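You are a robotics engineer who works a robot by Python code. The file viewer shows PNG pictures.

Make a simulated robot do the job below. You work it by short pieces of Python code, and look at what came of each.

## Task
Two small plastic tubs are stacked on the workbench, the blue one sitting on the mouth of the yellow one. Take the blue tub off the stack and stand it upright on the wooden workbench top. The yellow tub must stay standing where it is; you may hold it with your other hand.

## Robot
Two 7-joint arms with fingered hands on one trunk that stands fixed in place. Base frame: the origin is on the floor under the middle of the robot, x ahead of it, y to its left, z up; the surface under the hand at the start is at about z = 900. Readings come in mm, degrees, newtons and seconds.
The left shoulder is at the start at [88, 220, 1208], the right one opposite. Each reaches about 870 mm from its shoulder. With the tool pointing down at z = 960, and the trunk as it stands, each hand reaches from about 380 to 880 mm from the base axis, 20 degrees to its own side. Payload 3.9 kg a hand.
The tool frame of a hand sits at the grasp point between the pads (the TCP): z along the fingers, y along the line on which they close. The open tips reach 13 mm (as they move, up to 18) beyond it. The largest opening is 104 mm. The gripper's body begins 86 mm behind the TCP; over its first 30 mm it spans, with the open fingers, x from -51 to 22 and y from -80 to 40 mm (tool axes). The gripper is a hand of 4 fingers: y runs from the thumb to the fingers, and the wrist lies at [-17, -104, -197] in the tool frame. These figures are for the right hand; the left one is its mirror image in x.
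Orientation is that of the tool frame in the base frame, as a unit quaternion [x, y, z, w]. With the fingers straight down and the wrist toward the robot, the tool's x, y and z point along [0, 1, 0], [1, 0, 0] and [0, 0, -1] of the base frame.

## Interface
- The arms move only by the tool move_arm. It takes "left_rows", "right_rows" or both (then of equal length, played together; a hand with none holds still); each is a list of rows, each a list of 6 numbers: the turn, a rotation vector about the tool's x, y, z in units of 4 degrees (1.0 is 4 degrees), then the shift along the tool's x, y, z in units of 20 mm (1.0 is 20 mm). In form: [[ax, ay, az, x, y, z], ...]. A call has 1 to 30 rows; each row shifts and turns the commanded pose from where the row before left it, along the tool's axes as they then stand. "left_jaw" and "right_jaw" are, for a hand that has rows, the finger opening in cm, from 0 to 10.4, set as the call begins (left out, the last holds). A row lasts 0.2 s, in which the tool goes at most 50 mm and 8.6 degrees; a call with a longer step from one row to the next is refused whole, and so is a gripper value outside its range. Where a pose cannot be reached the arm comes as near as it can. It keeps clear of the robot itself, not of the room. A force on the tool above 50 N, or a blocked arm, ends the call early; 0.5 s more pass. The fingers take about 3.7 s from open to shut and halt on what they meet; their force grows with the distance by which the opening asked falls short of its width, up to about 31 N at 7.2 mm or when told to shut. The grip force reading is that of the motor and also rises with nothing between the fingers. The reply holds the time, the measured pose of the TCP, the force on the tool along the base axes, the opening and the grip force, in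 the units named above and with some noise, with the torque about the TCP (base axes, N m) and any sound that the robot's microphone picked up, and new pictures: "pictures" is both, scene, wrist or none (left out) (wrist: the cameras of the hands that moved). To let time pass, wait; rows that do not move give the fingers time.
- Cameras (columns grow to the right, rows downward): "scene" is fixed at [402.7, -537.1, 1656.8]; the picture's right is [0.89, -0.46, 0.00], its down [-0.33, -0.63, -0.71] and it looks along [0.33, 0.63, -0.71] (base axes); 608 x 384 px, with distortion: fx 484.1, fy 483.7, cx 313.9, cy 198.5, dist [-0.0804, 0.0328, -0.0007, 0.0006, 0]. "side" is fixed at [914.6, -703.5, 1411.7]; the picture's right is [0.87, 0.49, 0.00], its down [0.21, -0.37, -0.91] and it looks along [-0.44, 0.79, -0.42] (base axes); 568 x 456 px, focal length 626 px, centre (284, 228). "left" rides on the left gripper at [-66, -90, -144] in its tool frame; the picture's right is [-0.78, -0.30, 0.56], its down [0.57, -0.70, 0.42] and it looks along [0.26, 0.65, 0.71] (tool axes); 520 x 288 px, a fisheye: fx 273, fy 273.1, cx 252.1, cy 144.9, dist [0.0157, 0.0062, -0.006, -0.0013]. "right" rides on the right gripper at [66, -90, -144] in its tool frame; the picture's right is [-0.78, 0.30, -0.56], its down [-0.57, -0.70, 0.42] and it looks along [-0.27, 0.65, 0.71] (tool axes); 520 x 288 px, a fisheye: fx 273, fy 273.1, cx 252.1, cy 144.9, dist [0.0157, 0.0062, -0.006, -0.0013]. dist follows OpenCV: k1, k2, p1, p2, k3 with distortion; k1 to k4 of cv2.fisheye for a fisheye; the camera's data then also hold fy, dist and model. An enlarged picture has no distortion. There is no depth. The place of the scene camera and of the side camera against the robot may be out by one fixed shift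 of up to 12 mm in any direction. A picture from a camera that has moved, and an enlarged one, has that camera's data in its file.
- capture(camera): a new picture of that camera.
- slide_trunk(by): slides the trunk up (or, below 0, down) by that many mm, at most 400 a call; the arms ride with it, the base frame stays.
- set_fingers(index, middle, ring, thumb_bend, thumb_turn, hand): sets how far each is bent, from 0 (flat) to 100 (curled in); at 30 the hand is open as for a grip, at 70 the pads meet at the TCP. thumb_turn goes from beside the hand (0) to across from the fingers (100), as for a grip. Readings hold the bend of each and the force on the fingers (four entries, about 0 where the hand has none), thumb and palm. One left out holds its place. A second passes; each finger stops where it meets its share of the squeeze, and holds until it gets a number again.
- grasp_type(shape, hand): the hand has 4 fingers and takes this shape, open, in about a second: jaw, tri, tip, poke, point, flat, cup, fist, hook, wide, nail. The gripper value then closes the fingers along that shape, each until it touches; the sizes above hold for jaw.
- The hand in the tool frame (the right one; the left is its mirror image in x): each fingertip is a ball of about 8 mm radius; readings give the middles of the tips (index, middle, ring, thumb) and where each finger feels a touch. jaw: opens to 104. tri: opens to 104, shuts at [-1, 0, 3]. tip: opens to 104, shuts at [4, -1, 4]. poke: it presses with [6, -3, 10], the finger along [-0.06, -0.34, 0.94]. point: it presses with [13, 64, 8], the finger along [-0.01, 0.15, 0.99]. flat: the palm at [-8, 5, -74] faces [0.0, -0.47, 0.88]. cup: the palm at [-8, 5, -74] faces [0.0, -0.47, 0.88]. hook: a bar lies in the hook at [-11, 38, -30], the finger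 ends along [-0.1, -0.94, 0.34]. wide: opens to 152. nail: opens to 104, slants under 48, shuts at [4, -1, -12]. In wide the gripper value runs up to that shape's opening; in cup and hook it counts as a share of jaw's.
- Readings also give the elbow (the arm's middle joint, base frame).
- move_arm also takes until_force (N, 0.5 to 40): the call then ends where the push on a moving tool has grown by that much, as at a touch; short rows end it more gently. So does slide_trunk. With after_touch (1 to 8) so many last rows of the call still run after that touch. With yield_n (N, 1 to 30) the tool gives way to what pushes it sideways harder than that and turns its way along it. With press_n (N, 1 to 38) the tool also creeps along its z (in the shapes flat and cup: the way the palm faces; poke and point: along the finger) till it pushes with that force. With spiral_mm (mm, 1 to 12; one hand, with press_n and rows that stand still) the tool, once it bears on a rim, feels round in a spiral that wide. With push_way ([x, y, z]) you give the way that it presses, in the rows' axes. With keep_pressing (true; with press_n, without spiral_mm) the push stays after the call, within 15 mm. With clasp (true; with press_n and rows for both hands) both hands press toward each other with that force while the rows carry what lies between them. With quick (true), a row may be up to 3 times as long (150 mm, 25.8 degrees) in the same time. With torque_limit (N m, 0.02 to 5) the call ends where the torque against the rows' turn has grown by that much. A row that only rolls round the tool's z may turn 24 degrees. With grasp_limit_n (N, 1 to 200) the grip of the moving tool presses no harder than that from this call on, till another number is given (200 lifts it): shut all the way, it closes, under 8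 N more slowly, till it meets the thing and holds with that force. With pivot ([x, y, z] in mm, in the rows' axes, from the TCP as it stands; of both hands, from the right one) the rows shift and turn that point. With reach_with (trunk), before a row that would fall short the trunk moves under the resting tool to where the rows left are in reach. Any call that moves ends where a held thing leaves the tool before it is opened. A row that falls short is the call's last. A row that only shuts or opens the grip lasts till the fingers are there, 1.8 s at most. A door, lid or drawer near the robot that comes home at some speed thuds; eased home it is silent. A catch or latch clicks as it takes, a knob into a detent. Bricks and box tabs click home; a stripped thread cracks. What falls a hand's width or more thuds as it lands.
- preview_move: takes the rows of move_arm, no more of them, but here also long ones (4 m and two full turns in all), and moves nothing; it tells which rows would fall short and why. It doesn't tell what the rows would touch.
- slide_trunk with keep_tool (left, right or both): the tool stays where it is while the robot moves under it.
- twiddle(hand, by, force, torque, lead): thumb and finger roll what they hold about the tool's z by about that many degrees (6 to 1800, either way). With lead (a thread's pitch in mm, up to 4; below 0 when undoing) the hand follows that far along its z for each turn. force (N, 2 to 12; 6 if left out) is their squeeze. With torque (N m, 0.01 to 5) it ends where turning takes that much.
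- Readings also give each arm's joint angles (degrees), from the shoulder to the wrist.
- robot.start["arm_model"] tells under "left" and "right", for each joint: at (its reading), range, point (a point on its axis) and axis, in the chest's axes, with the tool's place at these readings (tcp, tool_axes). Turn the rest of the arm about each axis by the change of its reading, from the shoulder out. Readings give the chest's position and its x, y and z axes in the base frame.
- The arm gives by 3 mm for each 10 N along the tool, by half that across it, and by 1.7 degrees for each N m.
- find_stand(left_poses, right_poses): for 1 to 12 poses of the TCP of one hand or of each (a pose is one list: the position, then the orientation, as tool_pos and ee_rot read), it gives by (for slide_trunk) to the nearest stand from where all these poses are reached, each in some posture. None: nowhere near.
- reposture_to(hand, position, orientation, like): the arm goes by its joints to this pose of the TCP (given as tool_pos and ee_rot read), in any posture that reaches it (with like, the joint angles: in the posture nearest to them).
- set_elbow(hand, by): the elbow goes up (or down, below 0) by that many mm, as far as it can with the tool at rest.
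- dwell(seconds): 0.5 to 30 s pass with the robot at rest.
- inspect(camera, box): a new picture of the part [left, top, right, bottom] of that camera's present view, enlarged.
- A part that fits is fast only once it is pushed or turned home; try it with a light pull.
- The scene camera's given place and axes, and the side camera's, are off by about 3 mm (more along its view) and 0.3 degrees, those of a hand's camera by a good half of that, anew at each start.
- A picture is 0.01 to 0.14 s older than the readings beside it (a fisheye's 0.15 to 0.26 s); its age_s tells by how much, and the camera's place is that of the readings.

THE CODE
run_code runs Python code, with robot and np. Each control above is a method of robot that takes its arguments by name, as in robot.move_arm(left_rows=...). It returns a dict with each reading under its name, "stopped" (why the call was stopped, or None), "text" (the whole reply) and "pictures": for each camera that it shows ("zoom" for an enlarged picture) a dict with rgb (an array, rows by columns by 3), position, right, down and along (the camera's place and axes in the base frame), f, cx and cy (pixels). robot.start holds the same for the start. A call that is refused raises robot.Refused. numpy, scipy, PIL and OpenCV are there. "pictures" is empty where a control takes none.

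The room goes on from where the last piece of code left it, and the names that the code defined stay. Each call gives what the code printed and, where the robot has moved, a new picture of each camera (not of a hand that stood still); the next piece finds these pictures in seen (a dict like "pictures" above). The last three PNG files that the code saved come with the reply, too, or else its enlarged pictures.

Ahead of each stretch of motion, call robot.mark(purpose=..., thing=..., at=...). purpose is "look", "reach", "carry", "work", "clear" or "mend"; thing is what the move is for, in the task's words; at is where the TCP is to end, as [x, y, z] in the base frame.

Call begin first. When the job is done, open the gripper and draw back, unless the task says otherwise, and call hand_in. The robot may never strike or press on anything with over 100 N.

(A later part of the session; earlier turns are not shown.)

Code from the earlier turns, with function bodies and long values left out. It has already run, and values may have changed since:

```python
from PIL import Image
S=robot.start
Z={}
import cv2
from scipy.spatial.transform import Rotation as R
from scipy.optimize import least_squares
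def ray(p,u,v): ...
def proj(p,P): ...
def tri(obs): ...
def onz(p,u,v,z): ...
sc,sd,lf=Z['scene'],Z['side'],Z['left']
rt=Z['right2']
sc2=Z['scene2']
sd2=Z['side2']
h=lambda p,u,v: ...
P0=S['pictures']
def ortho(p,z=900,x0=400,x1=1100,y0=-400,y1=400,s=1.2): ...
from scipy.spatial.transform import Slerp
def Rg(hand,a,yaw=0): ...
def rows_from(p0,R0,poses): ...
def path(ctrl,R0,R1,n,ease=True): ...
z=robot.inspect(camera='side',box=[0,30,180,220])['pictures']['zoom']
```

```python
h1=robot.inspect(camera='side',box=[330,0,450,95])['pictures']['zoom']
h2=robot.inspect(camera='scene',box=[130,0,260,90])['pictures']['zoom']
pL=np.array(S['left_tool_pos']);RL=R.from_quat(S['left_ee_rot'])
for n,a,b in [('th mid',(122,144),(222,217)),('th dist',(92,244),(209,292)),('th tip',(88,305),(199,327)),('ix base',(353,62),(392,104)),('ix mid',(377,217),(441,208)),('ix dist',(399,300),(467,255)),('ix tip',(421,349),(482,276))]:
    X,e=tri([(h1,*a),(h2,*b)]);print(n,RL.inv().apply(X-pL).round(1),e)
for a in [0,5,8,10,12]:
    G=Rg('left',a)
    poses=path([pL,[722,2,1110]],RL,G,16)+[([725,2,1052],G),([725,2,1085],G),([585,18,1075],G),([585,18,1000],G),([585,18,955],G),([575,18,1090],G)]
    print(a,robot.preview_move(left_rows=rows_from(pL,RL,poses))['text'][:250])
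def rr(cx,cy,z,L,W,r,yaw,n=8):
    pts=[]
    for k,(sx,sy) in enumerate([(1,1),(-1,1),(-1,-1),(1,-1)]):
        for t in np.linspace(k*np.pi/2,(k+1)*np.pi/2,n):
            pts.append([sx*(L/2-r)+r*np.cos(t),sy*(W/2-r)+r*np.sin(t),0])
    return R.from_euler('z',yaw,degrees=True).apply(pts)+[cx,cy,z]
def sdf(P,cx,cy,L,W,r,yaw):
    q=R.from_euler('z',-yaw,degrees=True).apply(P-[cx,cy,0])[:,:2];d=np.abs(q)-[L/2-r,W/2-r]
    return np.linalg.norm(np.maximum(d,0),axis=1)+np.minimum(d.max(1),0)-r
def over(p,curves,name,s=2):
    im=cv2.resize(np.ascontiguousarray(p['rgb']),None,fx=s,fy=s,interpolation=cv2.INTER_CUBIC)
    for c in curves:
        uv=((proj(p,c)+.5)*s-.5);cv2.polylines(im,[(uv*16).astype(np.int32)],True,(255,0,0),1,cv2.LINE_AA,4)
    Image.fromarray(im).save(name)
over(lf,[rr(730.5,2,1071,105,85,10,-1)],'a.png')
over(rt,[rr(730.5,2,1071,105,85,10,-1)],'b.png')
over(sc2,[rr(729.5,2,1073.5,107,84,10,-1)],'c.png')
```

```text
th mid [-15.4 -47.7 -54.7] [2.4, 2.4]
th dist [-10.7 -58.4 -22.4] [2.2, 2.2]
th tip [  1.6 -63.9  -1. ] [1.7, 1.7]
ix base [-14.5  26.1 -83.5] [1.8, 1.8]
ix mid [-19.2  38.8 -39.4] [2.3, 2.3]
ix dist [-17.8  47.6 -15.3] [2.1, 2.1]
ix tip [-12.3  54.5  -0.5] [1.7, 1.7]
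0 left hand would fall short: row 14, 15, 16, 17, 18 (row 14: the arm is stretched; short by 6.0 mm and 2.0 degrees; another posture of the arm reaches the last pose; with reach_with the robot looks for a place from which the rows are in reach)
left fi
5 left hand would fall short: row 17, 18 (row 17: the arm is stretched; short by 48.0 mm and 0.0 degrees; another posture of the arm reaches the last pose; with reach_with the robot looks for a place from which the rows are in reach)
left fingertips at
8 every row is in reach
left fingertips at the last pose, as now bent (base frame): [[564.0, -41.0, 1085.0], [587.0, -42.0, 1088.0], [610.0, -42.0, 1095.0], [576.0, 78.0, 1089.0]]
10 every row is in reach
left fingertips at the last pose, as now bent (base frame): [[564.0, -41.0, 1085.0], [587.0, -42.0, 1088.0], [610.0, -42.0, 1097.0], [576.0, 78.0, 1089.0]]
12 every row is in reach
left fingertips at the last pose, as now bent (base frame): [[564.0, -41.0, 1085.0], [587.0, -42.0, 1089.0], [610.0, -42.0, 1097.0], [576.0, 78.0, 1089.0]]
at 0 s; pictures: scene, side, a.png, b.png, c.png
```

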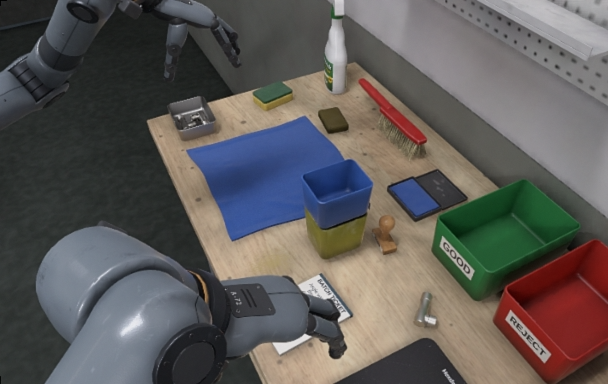

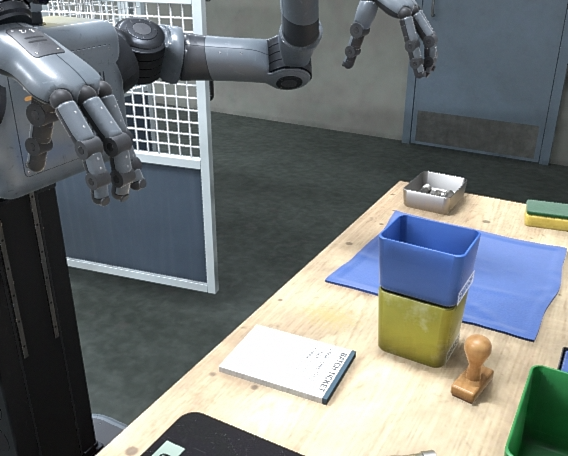

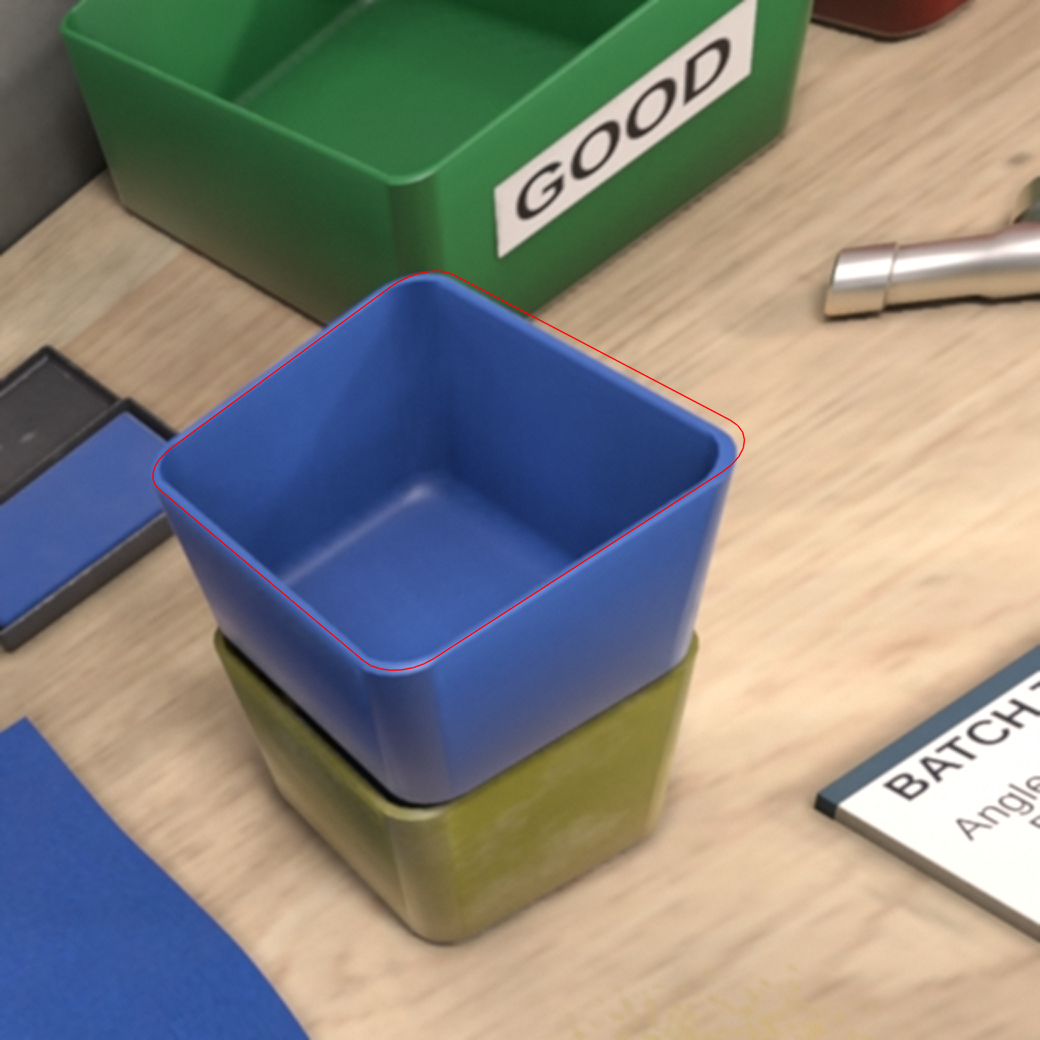

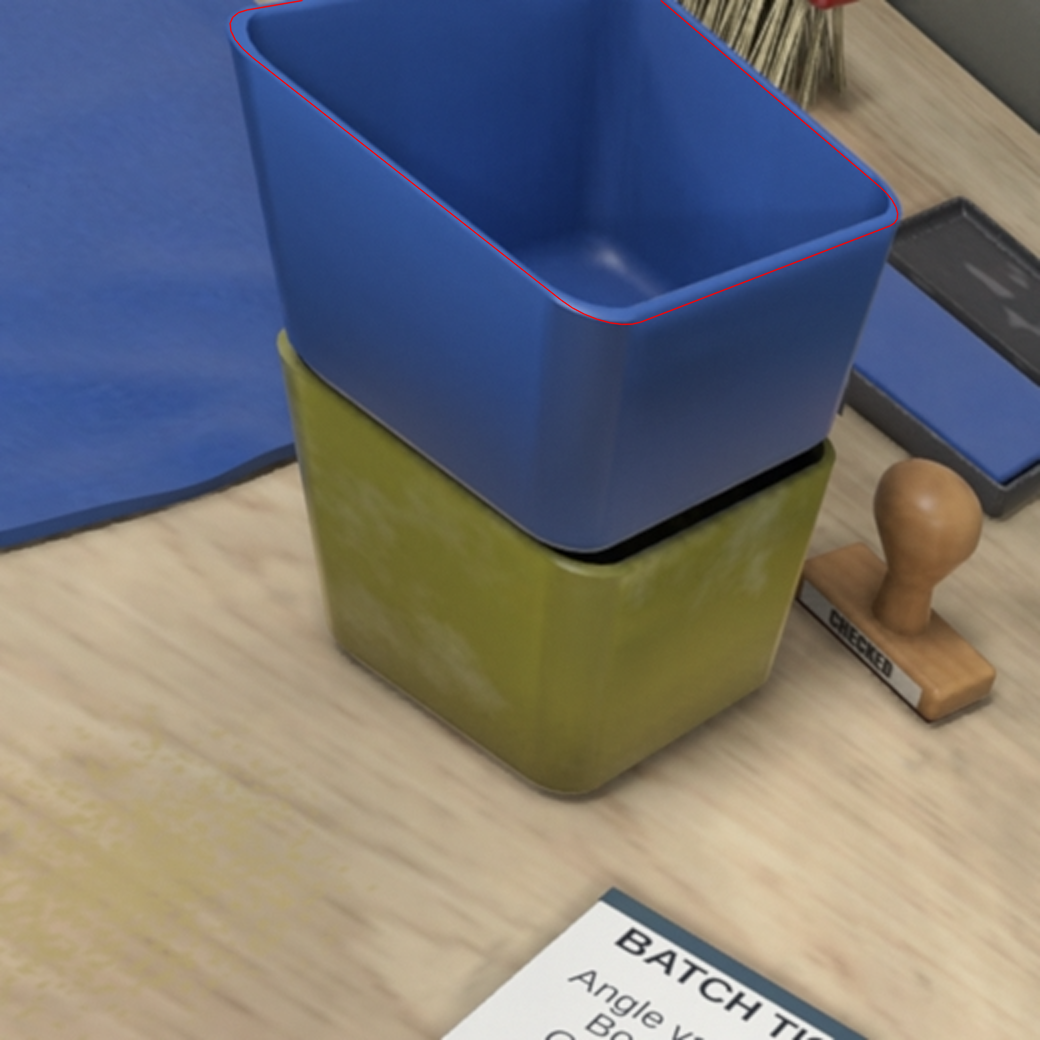

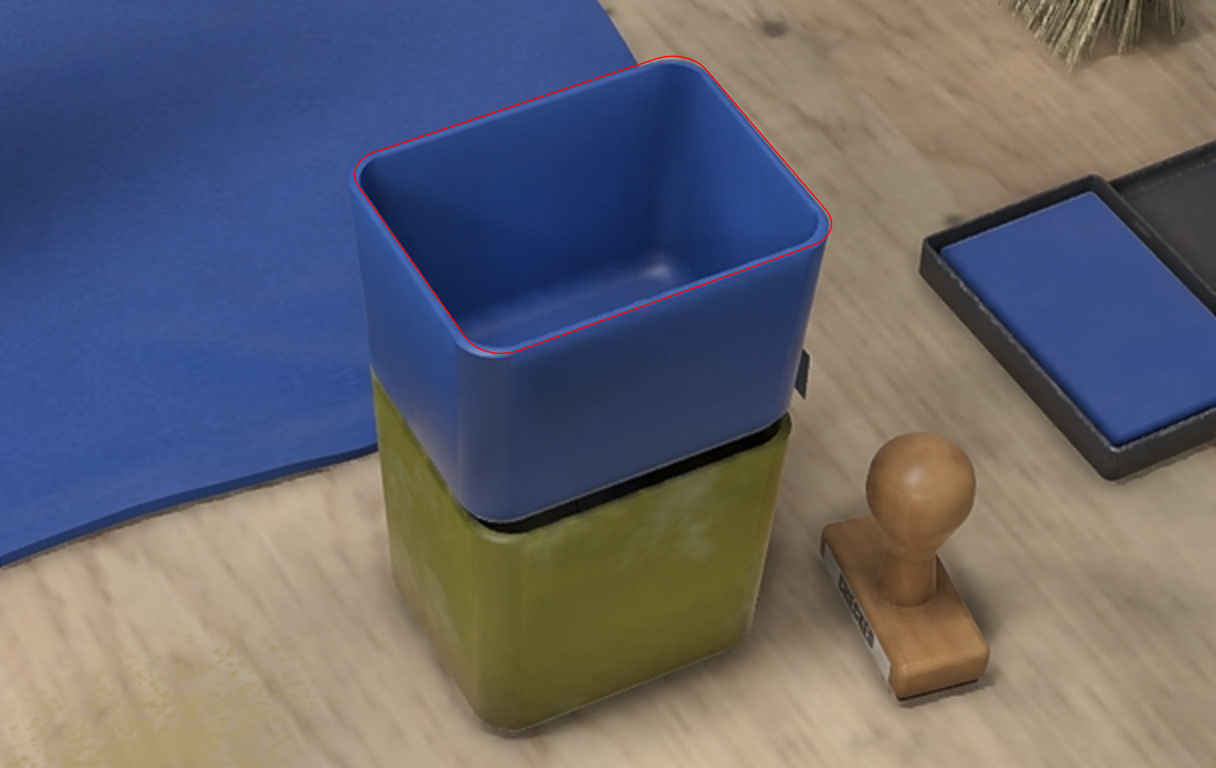

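```python
G=Rg('left',11,-0.7)
cmd={'p':pL.copy(),'R':RL}
def show(r):
    for k in ['stopped','clock','left_tool_pos','left_ee_rot','left_force','left_moment','left_width','left_grip_force','left_bend','left_finger forces','left_fingertips','left_joint angles','chest position']:
        print(k,r.get(k))
def go(ctrl,R1,n,extra=0,**kw):
    poses=path([cmd['p']]+ctrl,cmd['R'],R1,n)
    rows=rows_from(cmd['p'],cmd['R'],poses)+[[0.]*6]*extra
    pv=robot.preview_move(left_rows=rows)['text']
    assert 'every row is in reach' in pv,pv
    r=robot.move_arm(left_rows=rows,**kw)
    if r['stopped']: cmd['p']=np.array(r['left_tool_pos']);cmd['R']=R.from_quat(r['left_ee_rot'])
    else: cmd['p']=np.array(ctrl[-1],float);cmd['R']=R1
    return r
ctrl=[[720,10,1200],[726,1,1100]]
rows=np.array(rows_from(pL,RL,path([pL]+ctrl,RL,G,18)))
print(np.linalg.norm(rows[:,:3],axis=1).max()*4,np.linalg.norm(rows[:,3:],axis=1).max()*20)
pv=robot.preview_move(left_rows=rows_from(pL,RL,path([pL]+ctrl,RL,G,18)+[([726,1,1057],G)]))['text'];print(pv)
if 'every row is in reach' in pv:
    robot.mark(purpose='reach',thing='blue tub',at=[726,1,1058])
    robot.grasp_type(shape='wide',hand='left')
    r=go(ctrl,G,18,left_jaw=12.0)
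    print(r['text'])
```

```text
7.920105267469352 29.26456108649859
every row is in reach
left fingertips at the last pose, as now bent (base frame): [[714.0, -58.0, 1052.0], [737.0, -59.0, 1055.0], [760.0, -59.0, 1064.0], [727.0, 61.0, 1056.0]]
clock: 4.8
left_tool_pos: [726.3, 0.7, 1100.9]
left_ee_rot: [0.995, -0.006, 0.096, 0.004]
left_force: [-1.0, 0.3, -0.7]
left_moment: [0.03, 0.02, 0.0]
left_width: 120.4
left_grip_force: 0.0
left_shape: wide
left_bend: [26.0, 26.0, 25.0, 4.0, 97.0]
left_finger forces: [0.0, 0.0, 0.0, 0.0, 0.0, 0.0]
left_fingertips: [[-12.9, 67.1, -1.9], [11.4, 67.0, -0.7], [35.6, 67.7, -4.3], [-0.3, -68.9, -2.8]]
left_joint angles: [85.1, 20.3, -36.5, 43.4, 86.0, -82.1, -59.2]
left_elbow: [378.7, 218.1, 1213.9]
right_tool_pos: [474.3, -308.0, 1202.2]
right_ee_rot: [0.707, 0.707, 0.0, 0.0]
right_force: [-0.8, -0.2, -0.9]
right_moment: [-0.01, 0.03, -0.06]
right_width: 103.6
right_grip_force: 0.2
right_shape: jaw
right_bend: [30.0, 30.0, 30.0, 30.0, 98.0]
right_finger forces: [0.0, 0.1, 0.0, 0.0, 0.0, 0.0]
right_fingertips: [[13.1, 59.1, 2.8], [-10.7, 59.5, 3.3], [-35.1, 58.1, -0.1], [0.3, -59.4, 0.9]]
right_joint angles: [9.6, 102.9, 19.5, 109.2, -83.4, 78.7, -153.8]
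right_elbow: [100.9, -500.3, 1273.9]
left joints allow a turn about the tool's z of: [0.0, -160.0]
trunk travel left (down, up): [-651.0, 289.0]
chest position: [0.1, -0.4, 1197.2]
chest axes: [[1.0, 0.0, -0.0002], [0.0, 1.0, 0.0004], [0.0002, -0.0004, 1.0]]
at 5 s; pictures: scene, left, side
```

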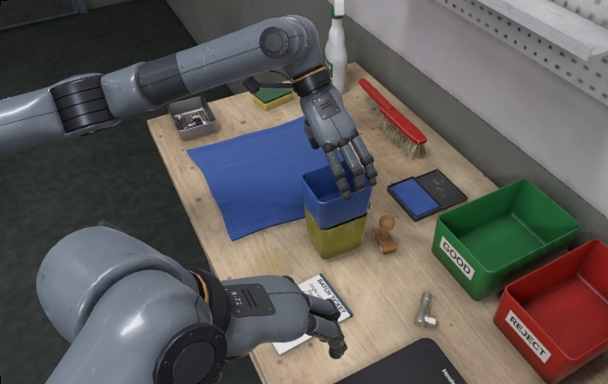

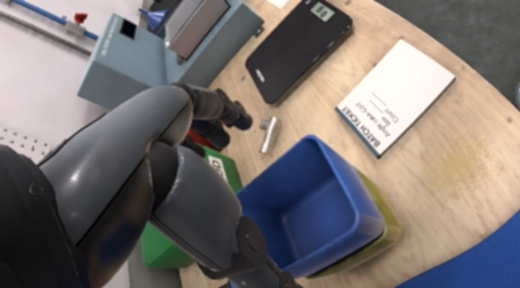

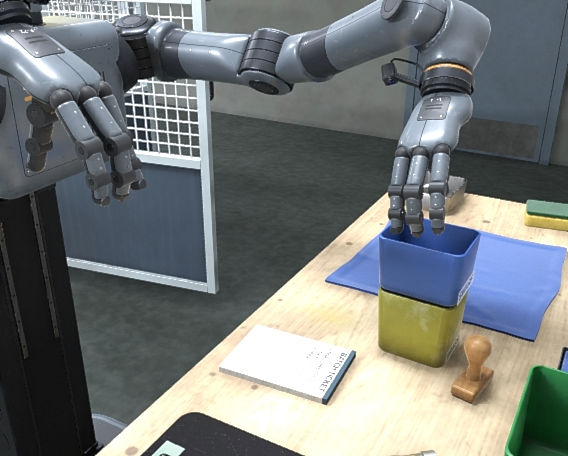

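```python
l2=robot.inspect(camera='left',box=[215,100,415,288])['pictures']['zoom']
over(l2,[rr(731,2,1071,107,83.5,10,-0.3)],'a.png')
s3=robot.inspect(camera='side',box=[345,110,525,310])['pictures']['zoom']
Rn=R.from_quat(r['left_ee_rot']);tips=Rn.apply(r['left_fingertips'])+r['left_tool_pos'];print(tips.round(1))
def ball(p,c,rad=8):
    t=np.linspace(0,2*np.pi,20);return c+rad*(np.outer(np.cos(t),p['right'])+np.outer(np.sin(t),p['down']))
over(s3,[ball(s3,t) for t in tips]+[rr(731,2,1071,107,83.5,10,-0.3)],'b.png')
c3=robot.inspect(camera='scene',box=[285,110,395,240])['pictures']['zoom']
over(c3,[ball(c3,t) for t in tips]+[rr(731,2,1071,107,83.5,10,-0.3)],'c.png')
```

```text
[[ 712.4  -66.2 1100.8]
 [ 736.5  -66.4 1104.2]
 [ 759.6  -67.4 1112.4]
 [ 726.3   69.6 1103.1]]
at 5 s; pictures: a.png, b.png, c.png
```

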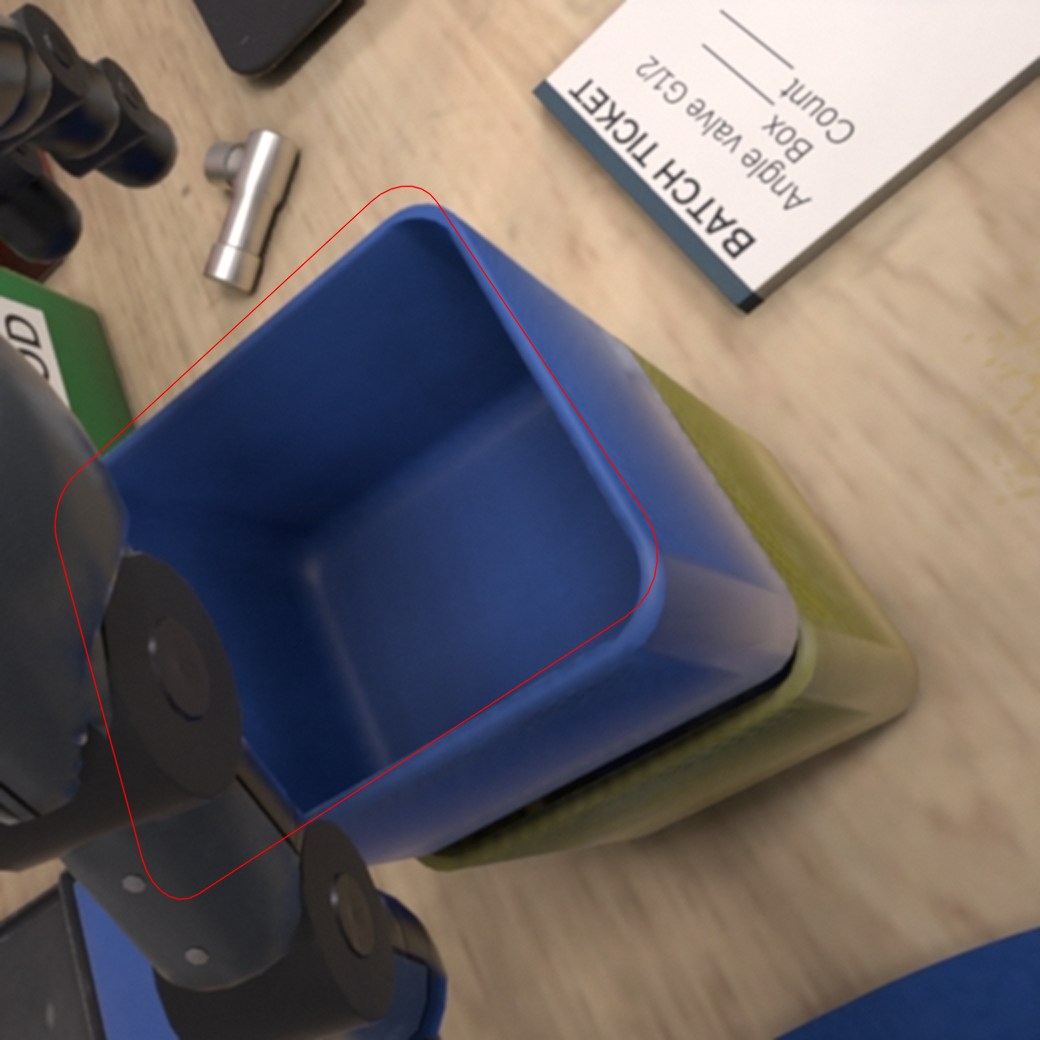

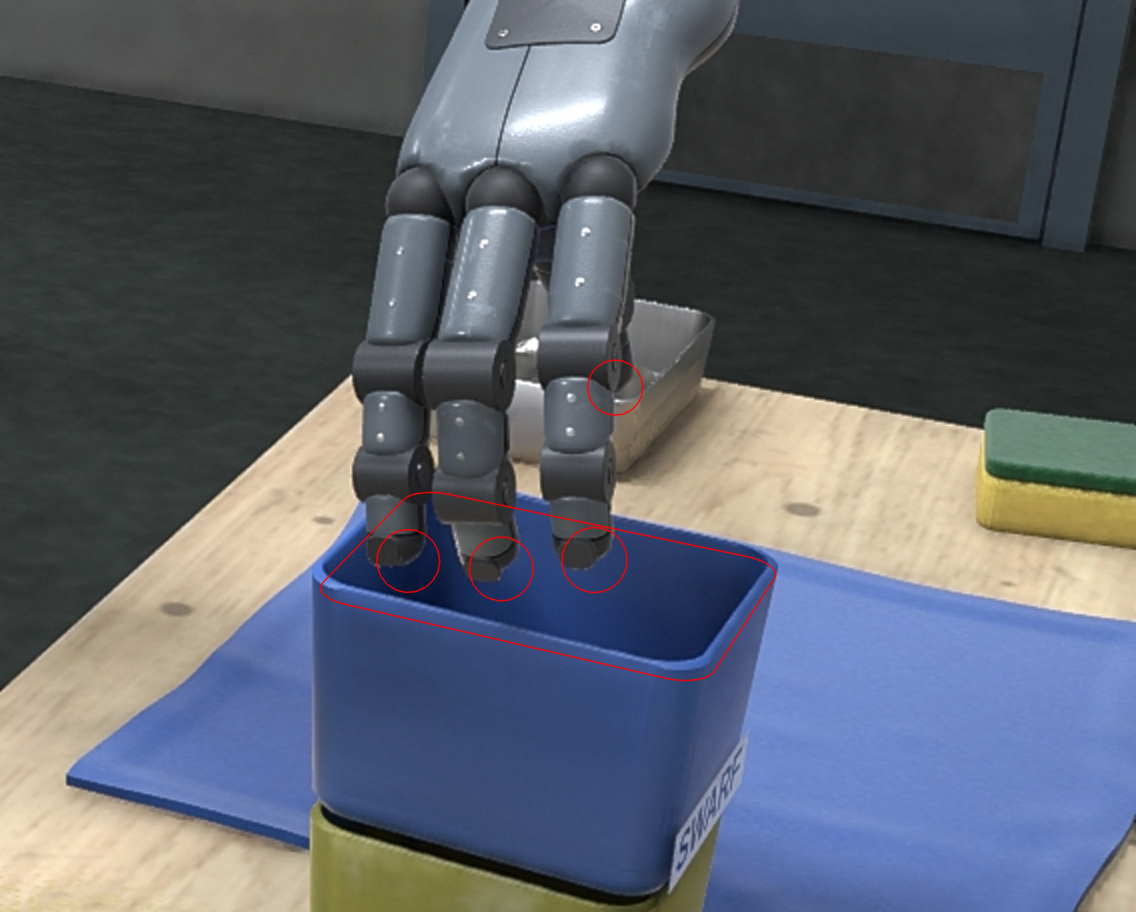

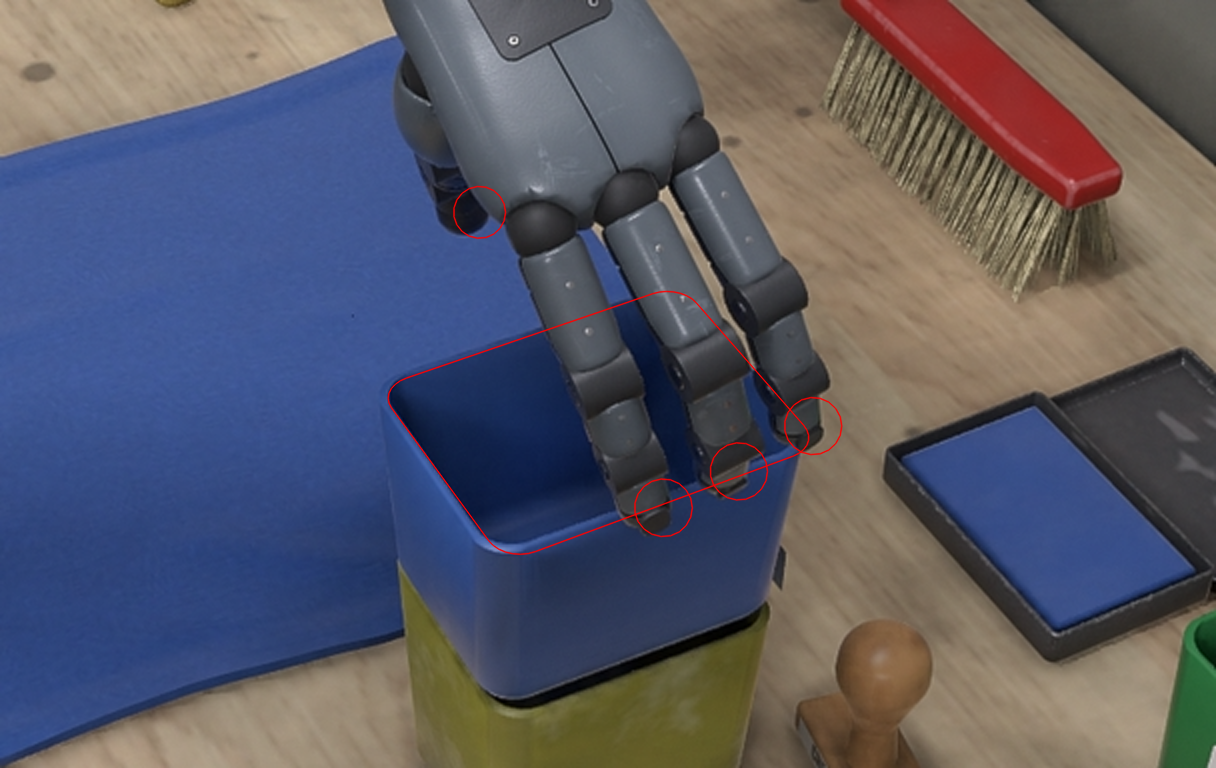

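```python
e_l2=[(150,421),(250,334),(350,247),(425,204),(664,590),(560,690),(450,755),(500,287),(590,432)]
e_lf=[(200,418),(300,345),(380,287),(430,273),(500,308),(600,362),(700,417),(736,452),(154,472),(250,568),(340,646),(400,673),(500,623),(650,523)]
def res(x):
    cx,cy,z,yaw=x
    P=np.array([onz(*h(l2,u,v),z) for u,v in e_l2]+[onz(*h(lf,u,v),z) for u,v in e_lf])
    return sdf(P,cx,cy,107,83.5,10,yaw)
def onz(p,u,v,z):
    o,d=ray(p,u,v);return (o+d*(z-o[2])/d[2])
f=least_squares(res,[731,2,1071,0]);print(f.x.round(1),f.fun.round(1))
for t,a,b in [(tips[0],(396,541),(644,508)),(tips[1],(487,551),(722,471)),(tips[2],(581,543),(796,425))]:
    X,e=tri([h(s3,*a),h(c3,*b)]);print((X-t).round(1),e)
print('pad corner',tri([h(l2,751,292),(lf,407,399)]))
print('pad corner bottom',tri([h(l2,745,314),(lf,407,405)]))
```

```text
[ 731.5    3.6 1070.3   -1.9] [-1.5 -1.5 -1.5 -1.2  0.2  0.8  0.8  0.8  0.6  1.   1.2  1.3  0.8  0.6
  0.9  1.   0.8 -1.8 -0.7 -0.8 -0.   1.6  0.3]
[-4.9  1.5  2.5] [1.4, 1.4]
[-4.7  0.8  2.6] [0.9, 0.9]
[-4.6  1.5  2.1] [0.9, 0.9]
pad corner (array([661. , -51.3, 926. ]), [0.3, 0.3])
pad corner bottom (array([668.7, -61. , 897.7]), [0.7, 0.7])
at 5 s; pictures: none, as the robot has not moved
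```

```python
robot.mark(purpose='reach',thing='blue tub',at=[727,2.5,1057])
r=go([[727,2.5,1057]],G,6)
show(r)
if not r['stopped'] and max(r['left_finger forces'])<0.5:
    r=robot.move_arm(left_rows=[[0]*6],left_jaw=0,grasp_limit_n=8)
    print(r['text'])
for n,(c,b) in zip('abc',[('side',[345,170,525,370]),('scene',[285,130,395,260]),('left',[200,80,420,288])]):
    Z[n]=robot.inspect(camera=c,box=b)['pictures']['zoom'];over(Z[n],[],n+'.png')
```

```text
stopped None
clock 6.3
left_tool_pos [726.2, 2.5, 1057.6]
left_ee_rot [0.995, -0.006, 0.095, 0.004]
left_force [0.0, 0.0, 0.2]
left_moment [0.04, -0.02, 0.0]
left_width 120.4
left_grip_force 0.1
left_bend [26.0, 26.0, 25.0, 4.0, 97.0]
left_finger forces [0.0, 0.0, 0.0, 0.1, 0.0, 0.0]
left_fingertips [[-12.9, 67.1, -1.9], [11.4, 67.0, -0.7], [35.6, 67.7, -4.3], [-0.3, -68.9, -2.8]]
left_joint angles [80.1, 20.1, -37.0, 46.5, 84.4, -79.3, -59.7]
chest position [0.1, 0.0, 1197.2]
clock: 8.6
left_tool_pos: [726.4, 2.5, 1057.6]
left_ee_rot: [0.995, -0.006, 0.095, 0.004]
left_force: [0.1, 0.2, 0.4]
left_mean force: [0.05, -0.07, 0.2]
left_moment: [0.01, 0.03, -0.01]
left_width: 78.0
left_grip_force: 7.7
left_shape: wide
left_bend: [40.0, 39.0, 39.0, 40.0, 98.0]
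left_finger forces: [5.1, 2.3, 1.7, 0.0, 8.7, 0.0]
left_fingertips: [[-11.5, 46.8, 4.7], [10.9, 47.7, 4.0], [34.0, 48.1, -0.3], [-1.5, -49.0, 2.1]]
left_touch: [[-11.0, 41.2, 4.3], [11.7, 40.5, 2.8], [33.6, 40.8, -0.4], [-0.7, -41.5, -2.1]]
left_joint angles: [80.1, 20.1, -37.0, 46.5, 84.4, -79.3, -59.7]
left_elbow: [380.8, 222.6, 1187.2]
right_tool_pos: [474.4, -307.7, 1202.3]
right_ee_rot: [0.707, 0.707, 0.0, 0.0]
right_force: [-0.1, 0.1, -0.8]
right_mean force: [0.05, 0.13, -0.06]
right_moment: [-0.01, 0.0, -0.05]
right_width: 103.6
right_grip_force: 0.1
right_shape: jaw
right_bend: [30.0, 30.0, 30.0, 30.0, 98.0]
right_finger forces: [0.1, 0.1, 0.1, 0.1, 0.1, 0.1]
right_fingertips: [[13.1, 59.1, 2.8], [-10.7, 59.5, 3.3], [-35.1, 58.1, -0.1], [0.3, -59.4, 0.9]]
right_joint angles: [9.6, 102.8, 19.5, 109.2, -83.4, 78.7, -153.8]
right_elbow: [100.9, -500.3, 1273.9]
left joints allow a turn about the tool's z of: [0.0, -160.0]
trunk travel left (down, up): [-651.0, 289.0]
chest position: [0.2, -0.2, 1197.2]
chest axes: [[1.0, 0.0, -0.0003], [0.0, 1.0, 0.0001], [0.0003, -0.0001, 1.0]]
at 9 s; pictures: scene, left, side, a.png, b.png, c.png
```

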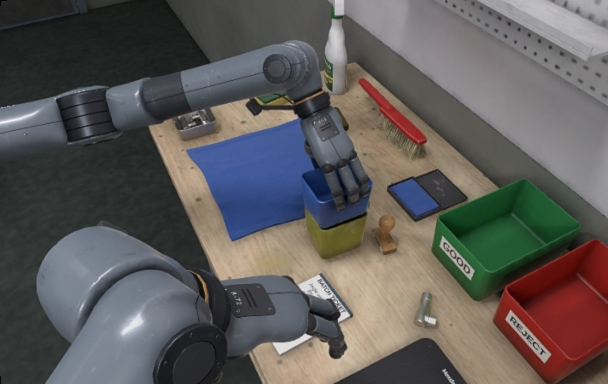

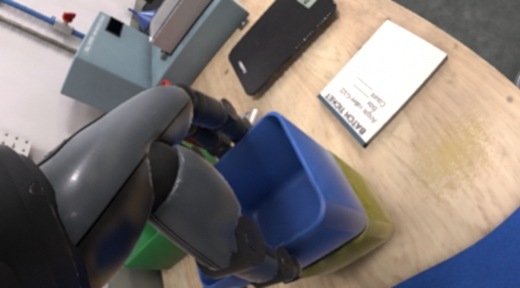

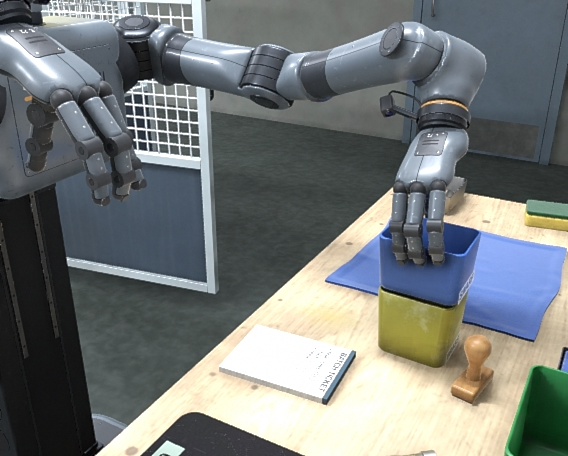

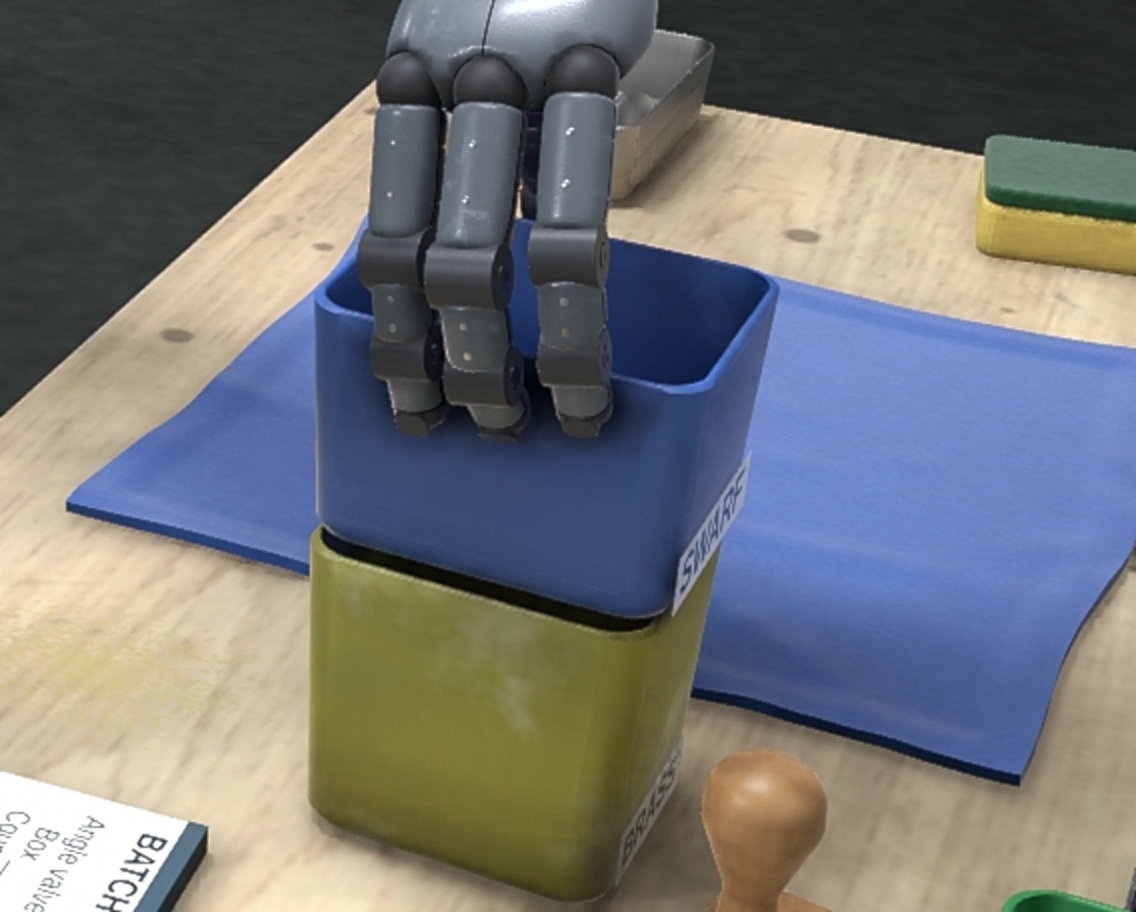

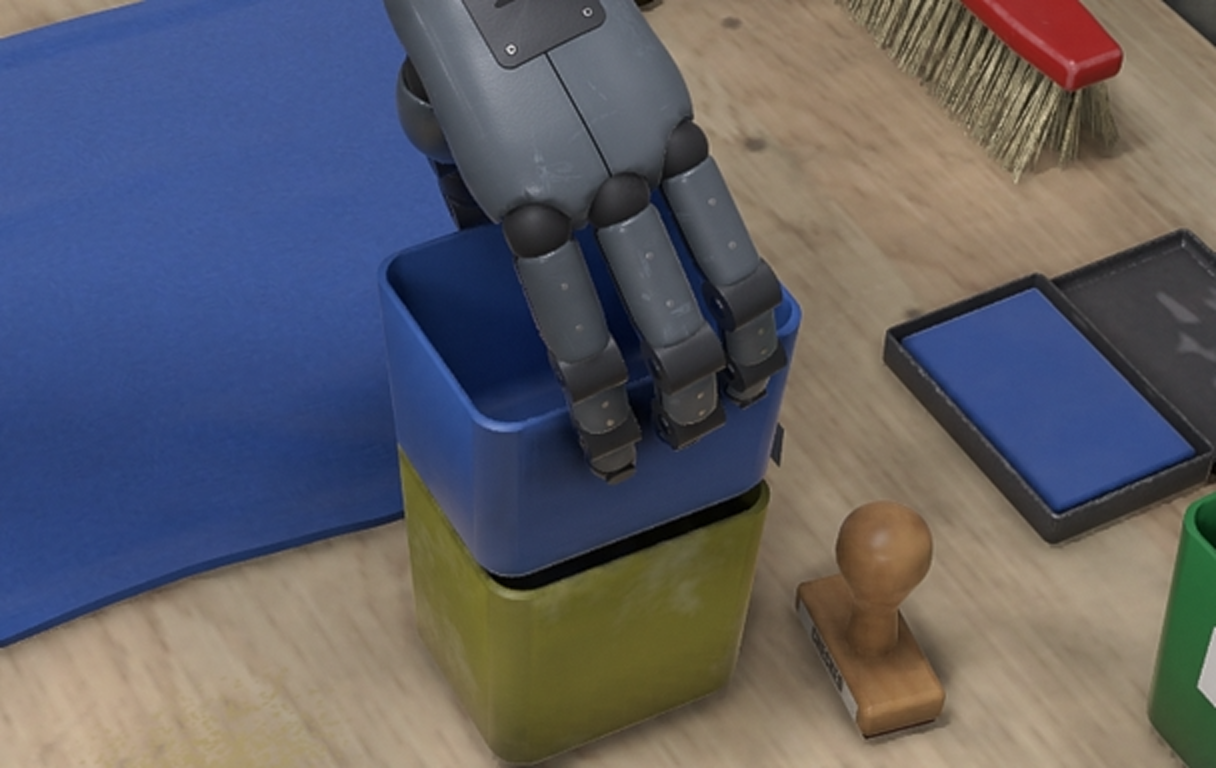

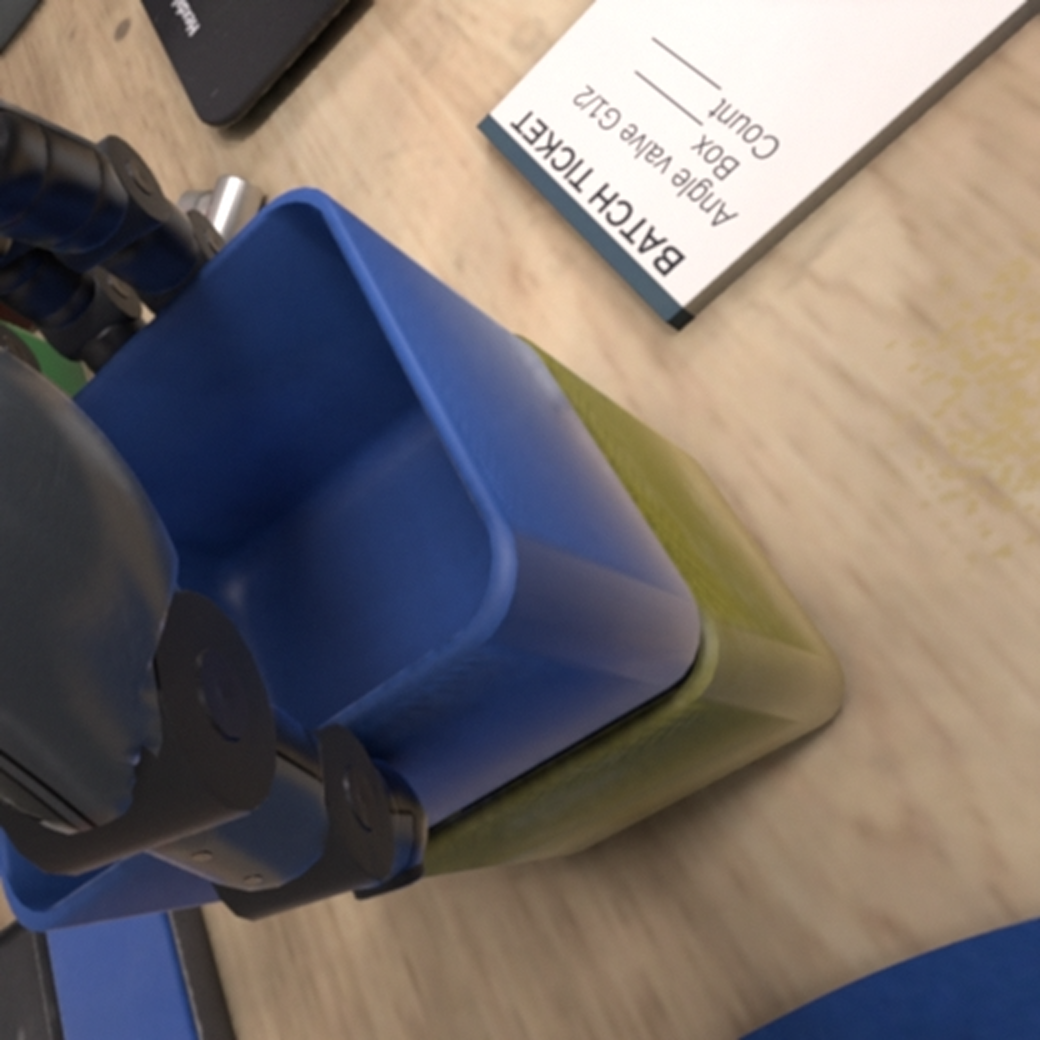

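```python
robot.mark(purpose='carry',thing='blue tub',at=[582,18,958])
r=go([[727,2.5,1075]],G,4)
show(r)
for n,(c,b) in zip('abc',[('side',[345,180,525,380]),('scene',[285,135,395,265]),('left',[200,80,420,288])]):
    Z[n+'2']=robot.inspect(camera=c,box=b)['pictures']['zoom'];over(Z[n+'2'],[],n+'.png')
```

```text
stopped None
clock 9.7
left_tool_pos [727.2, 3.5, 1073.4]
left_ee_rot [0.995, -0.006, 0.095, 0.004]
left_force [-0.2, 0.6, -1.3]
left_moment [0.0, -0.01, -0.01]
left_width 78.0
left_grip_force 8.2
left_bend [40.0, 39.0, 39.0, 40.0, 98.0]
left_finger forces [4.9, 2.2, 1.6, 0.0, 8.9, 0.0]
left_fingertips [[-11.5, 46.8, 4.7], [10.9, 47.7, 4.0], [34.0, 48.1, -0.3], [0.3, -49.4, 2.5]]
left_joint angles [82.0, 20.0, -36.4, 45.0, 84.7, -80.5, -59.8]
chest position [0.2, -0.2, 1197.2]
at 10 s; pictures: scene, left, side, a.png, b.png, c.png
```

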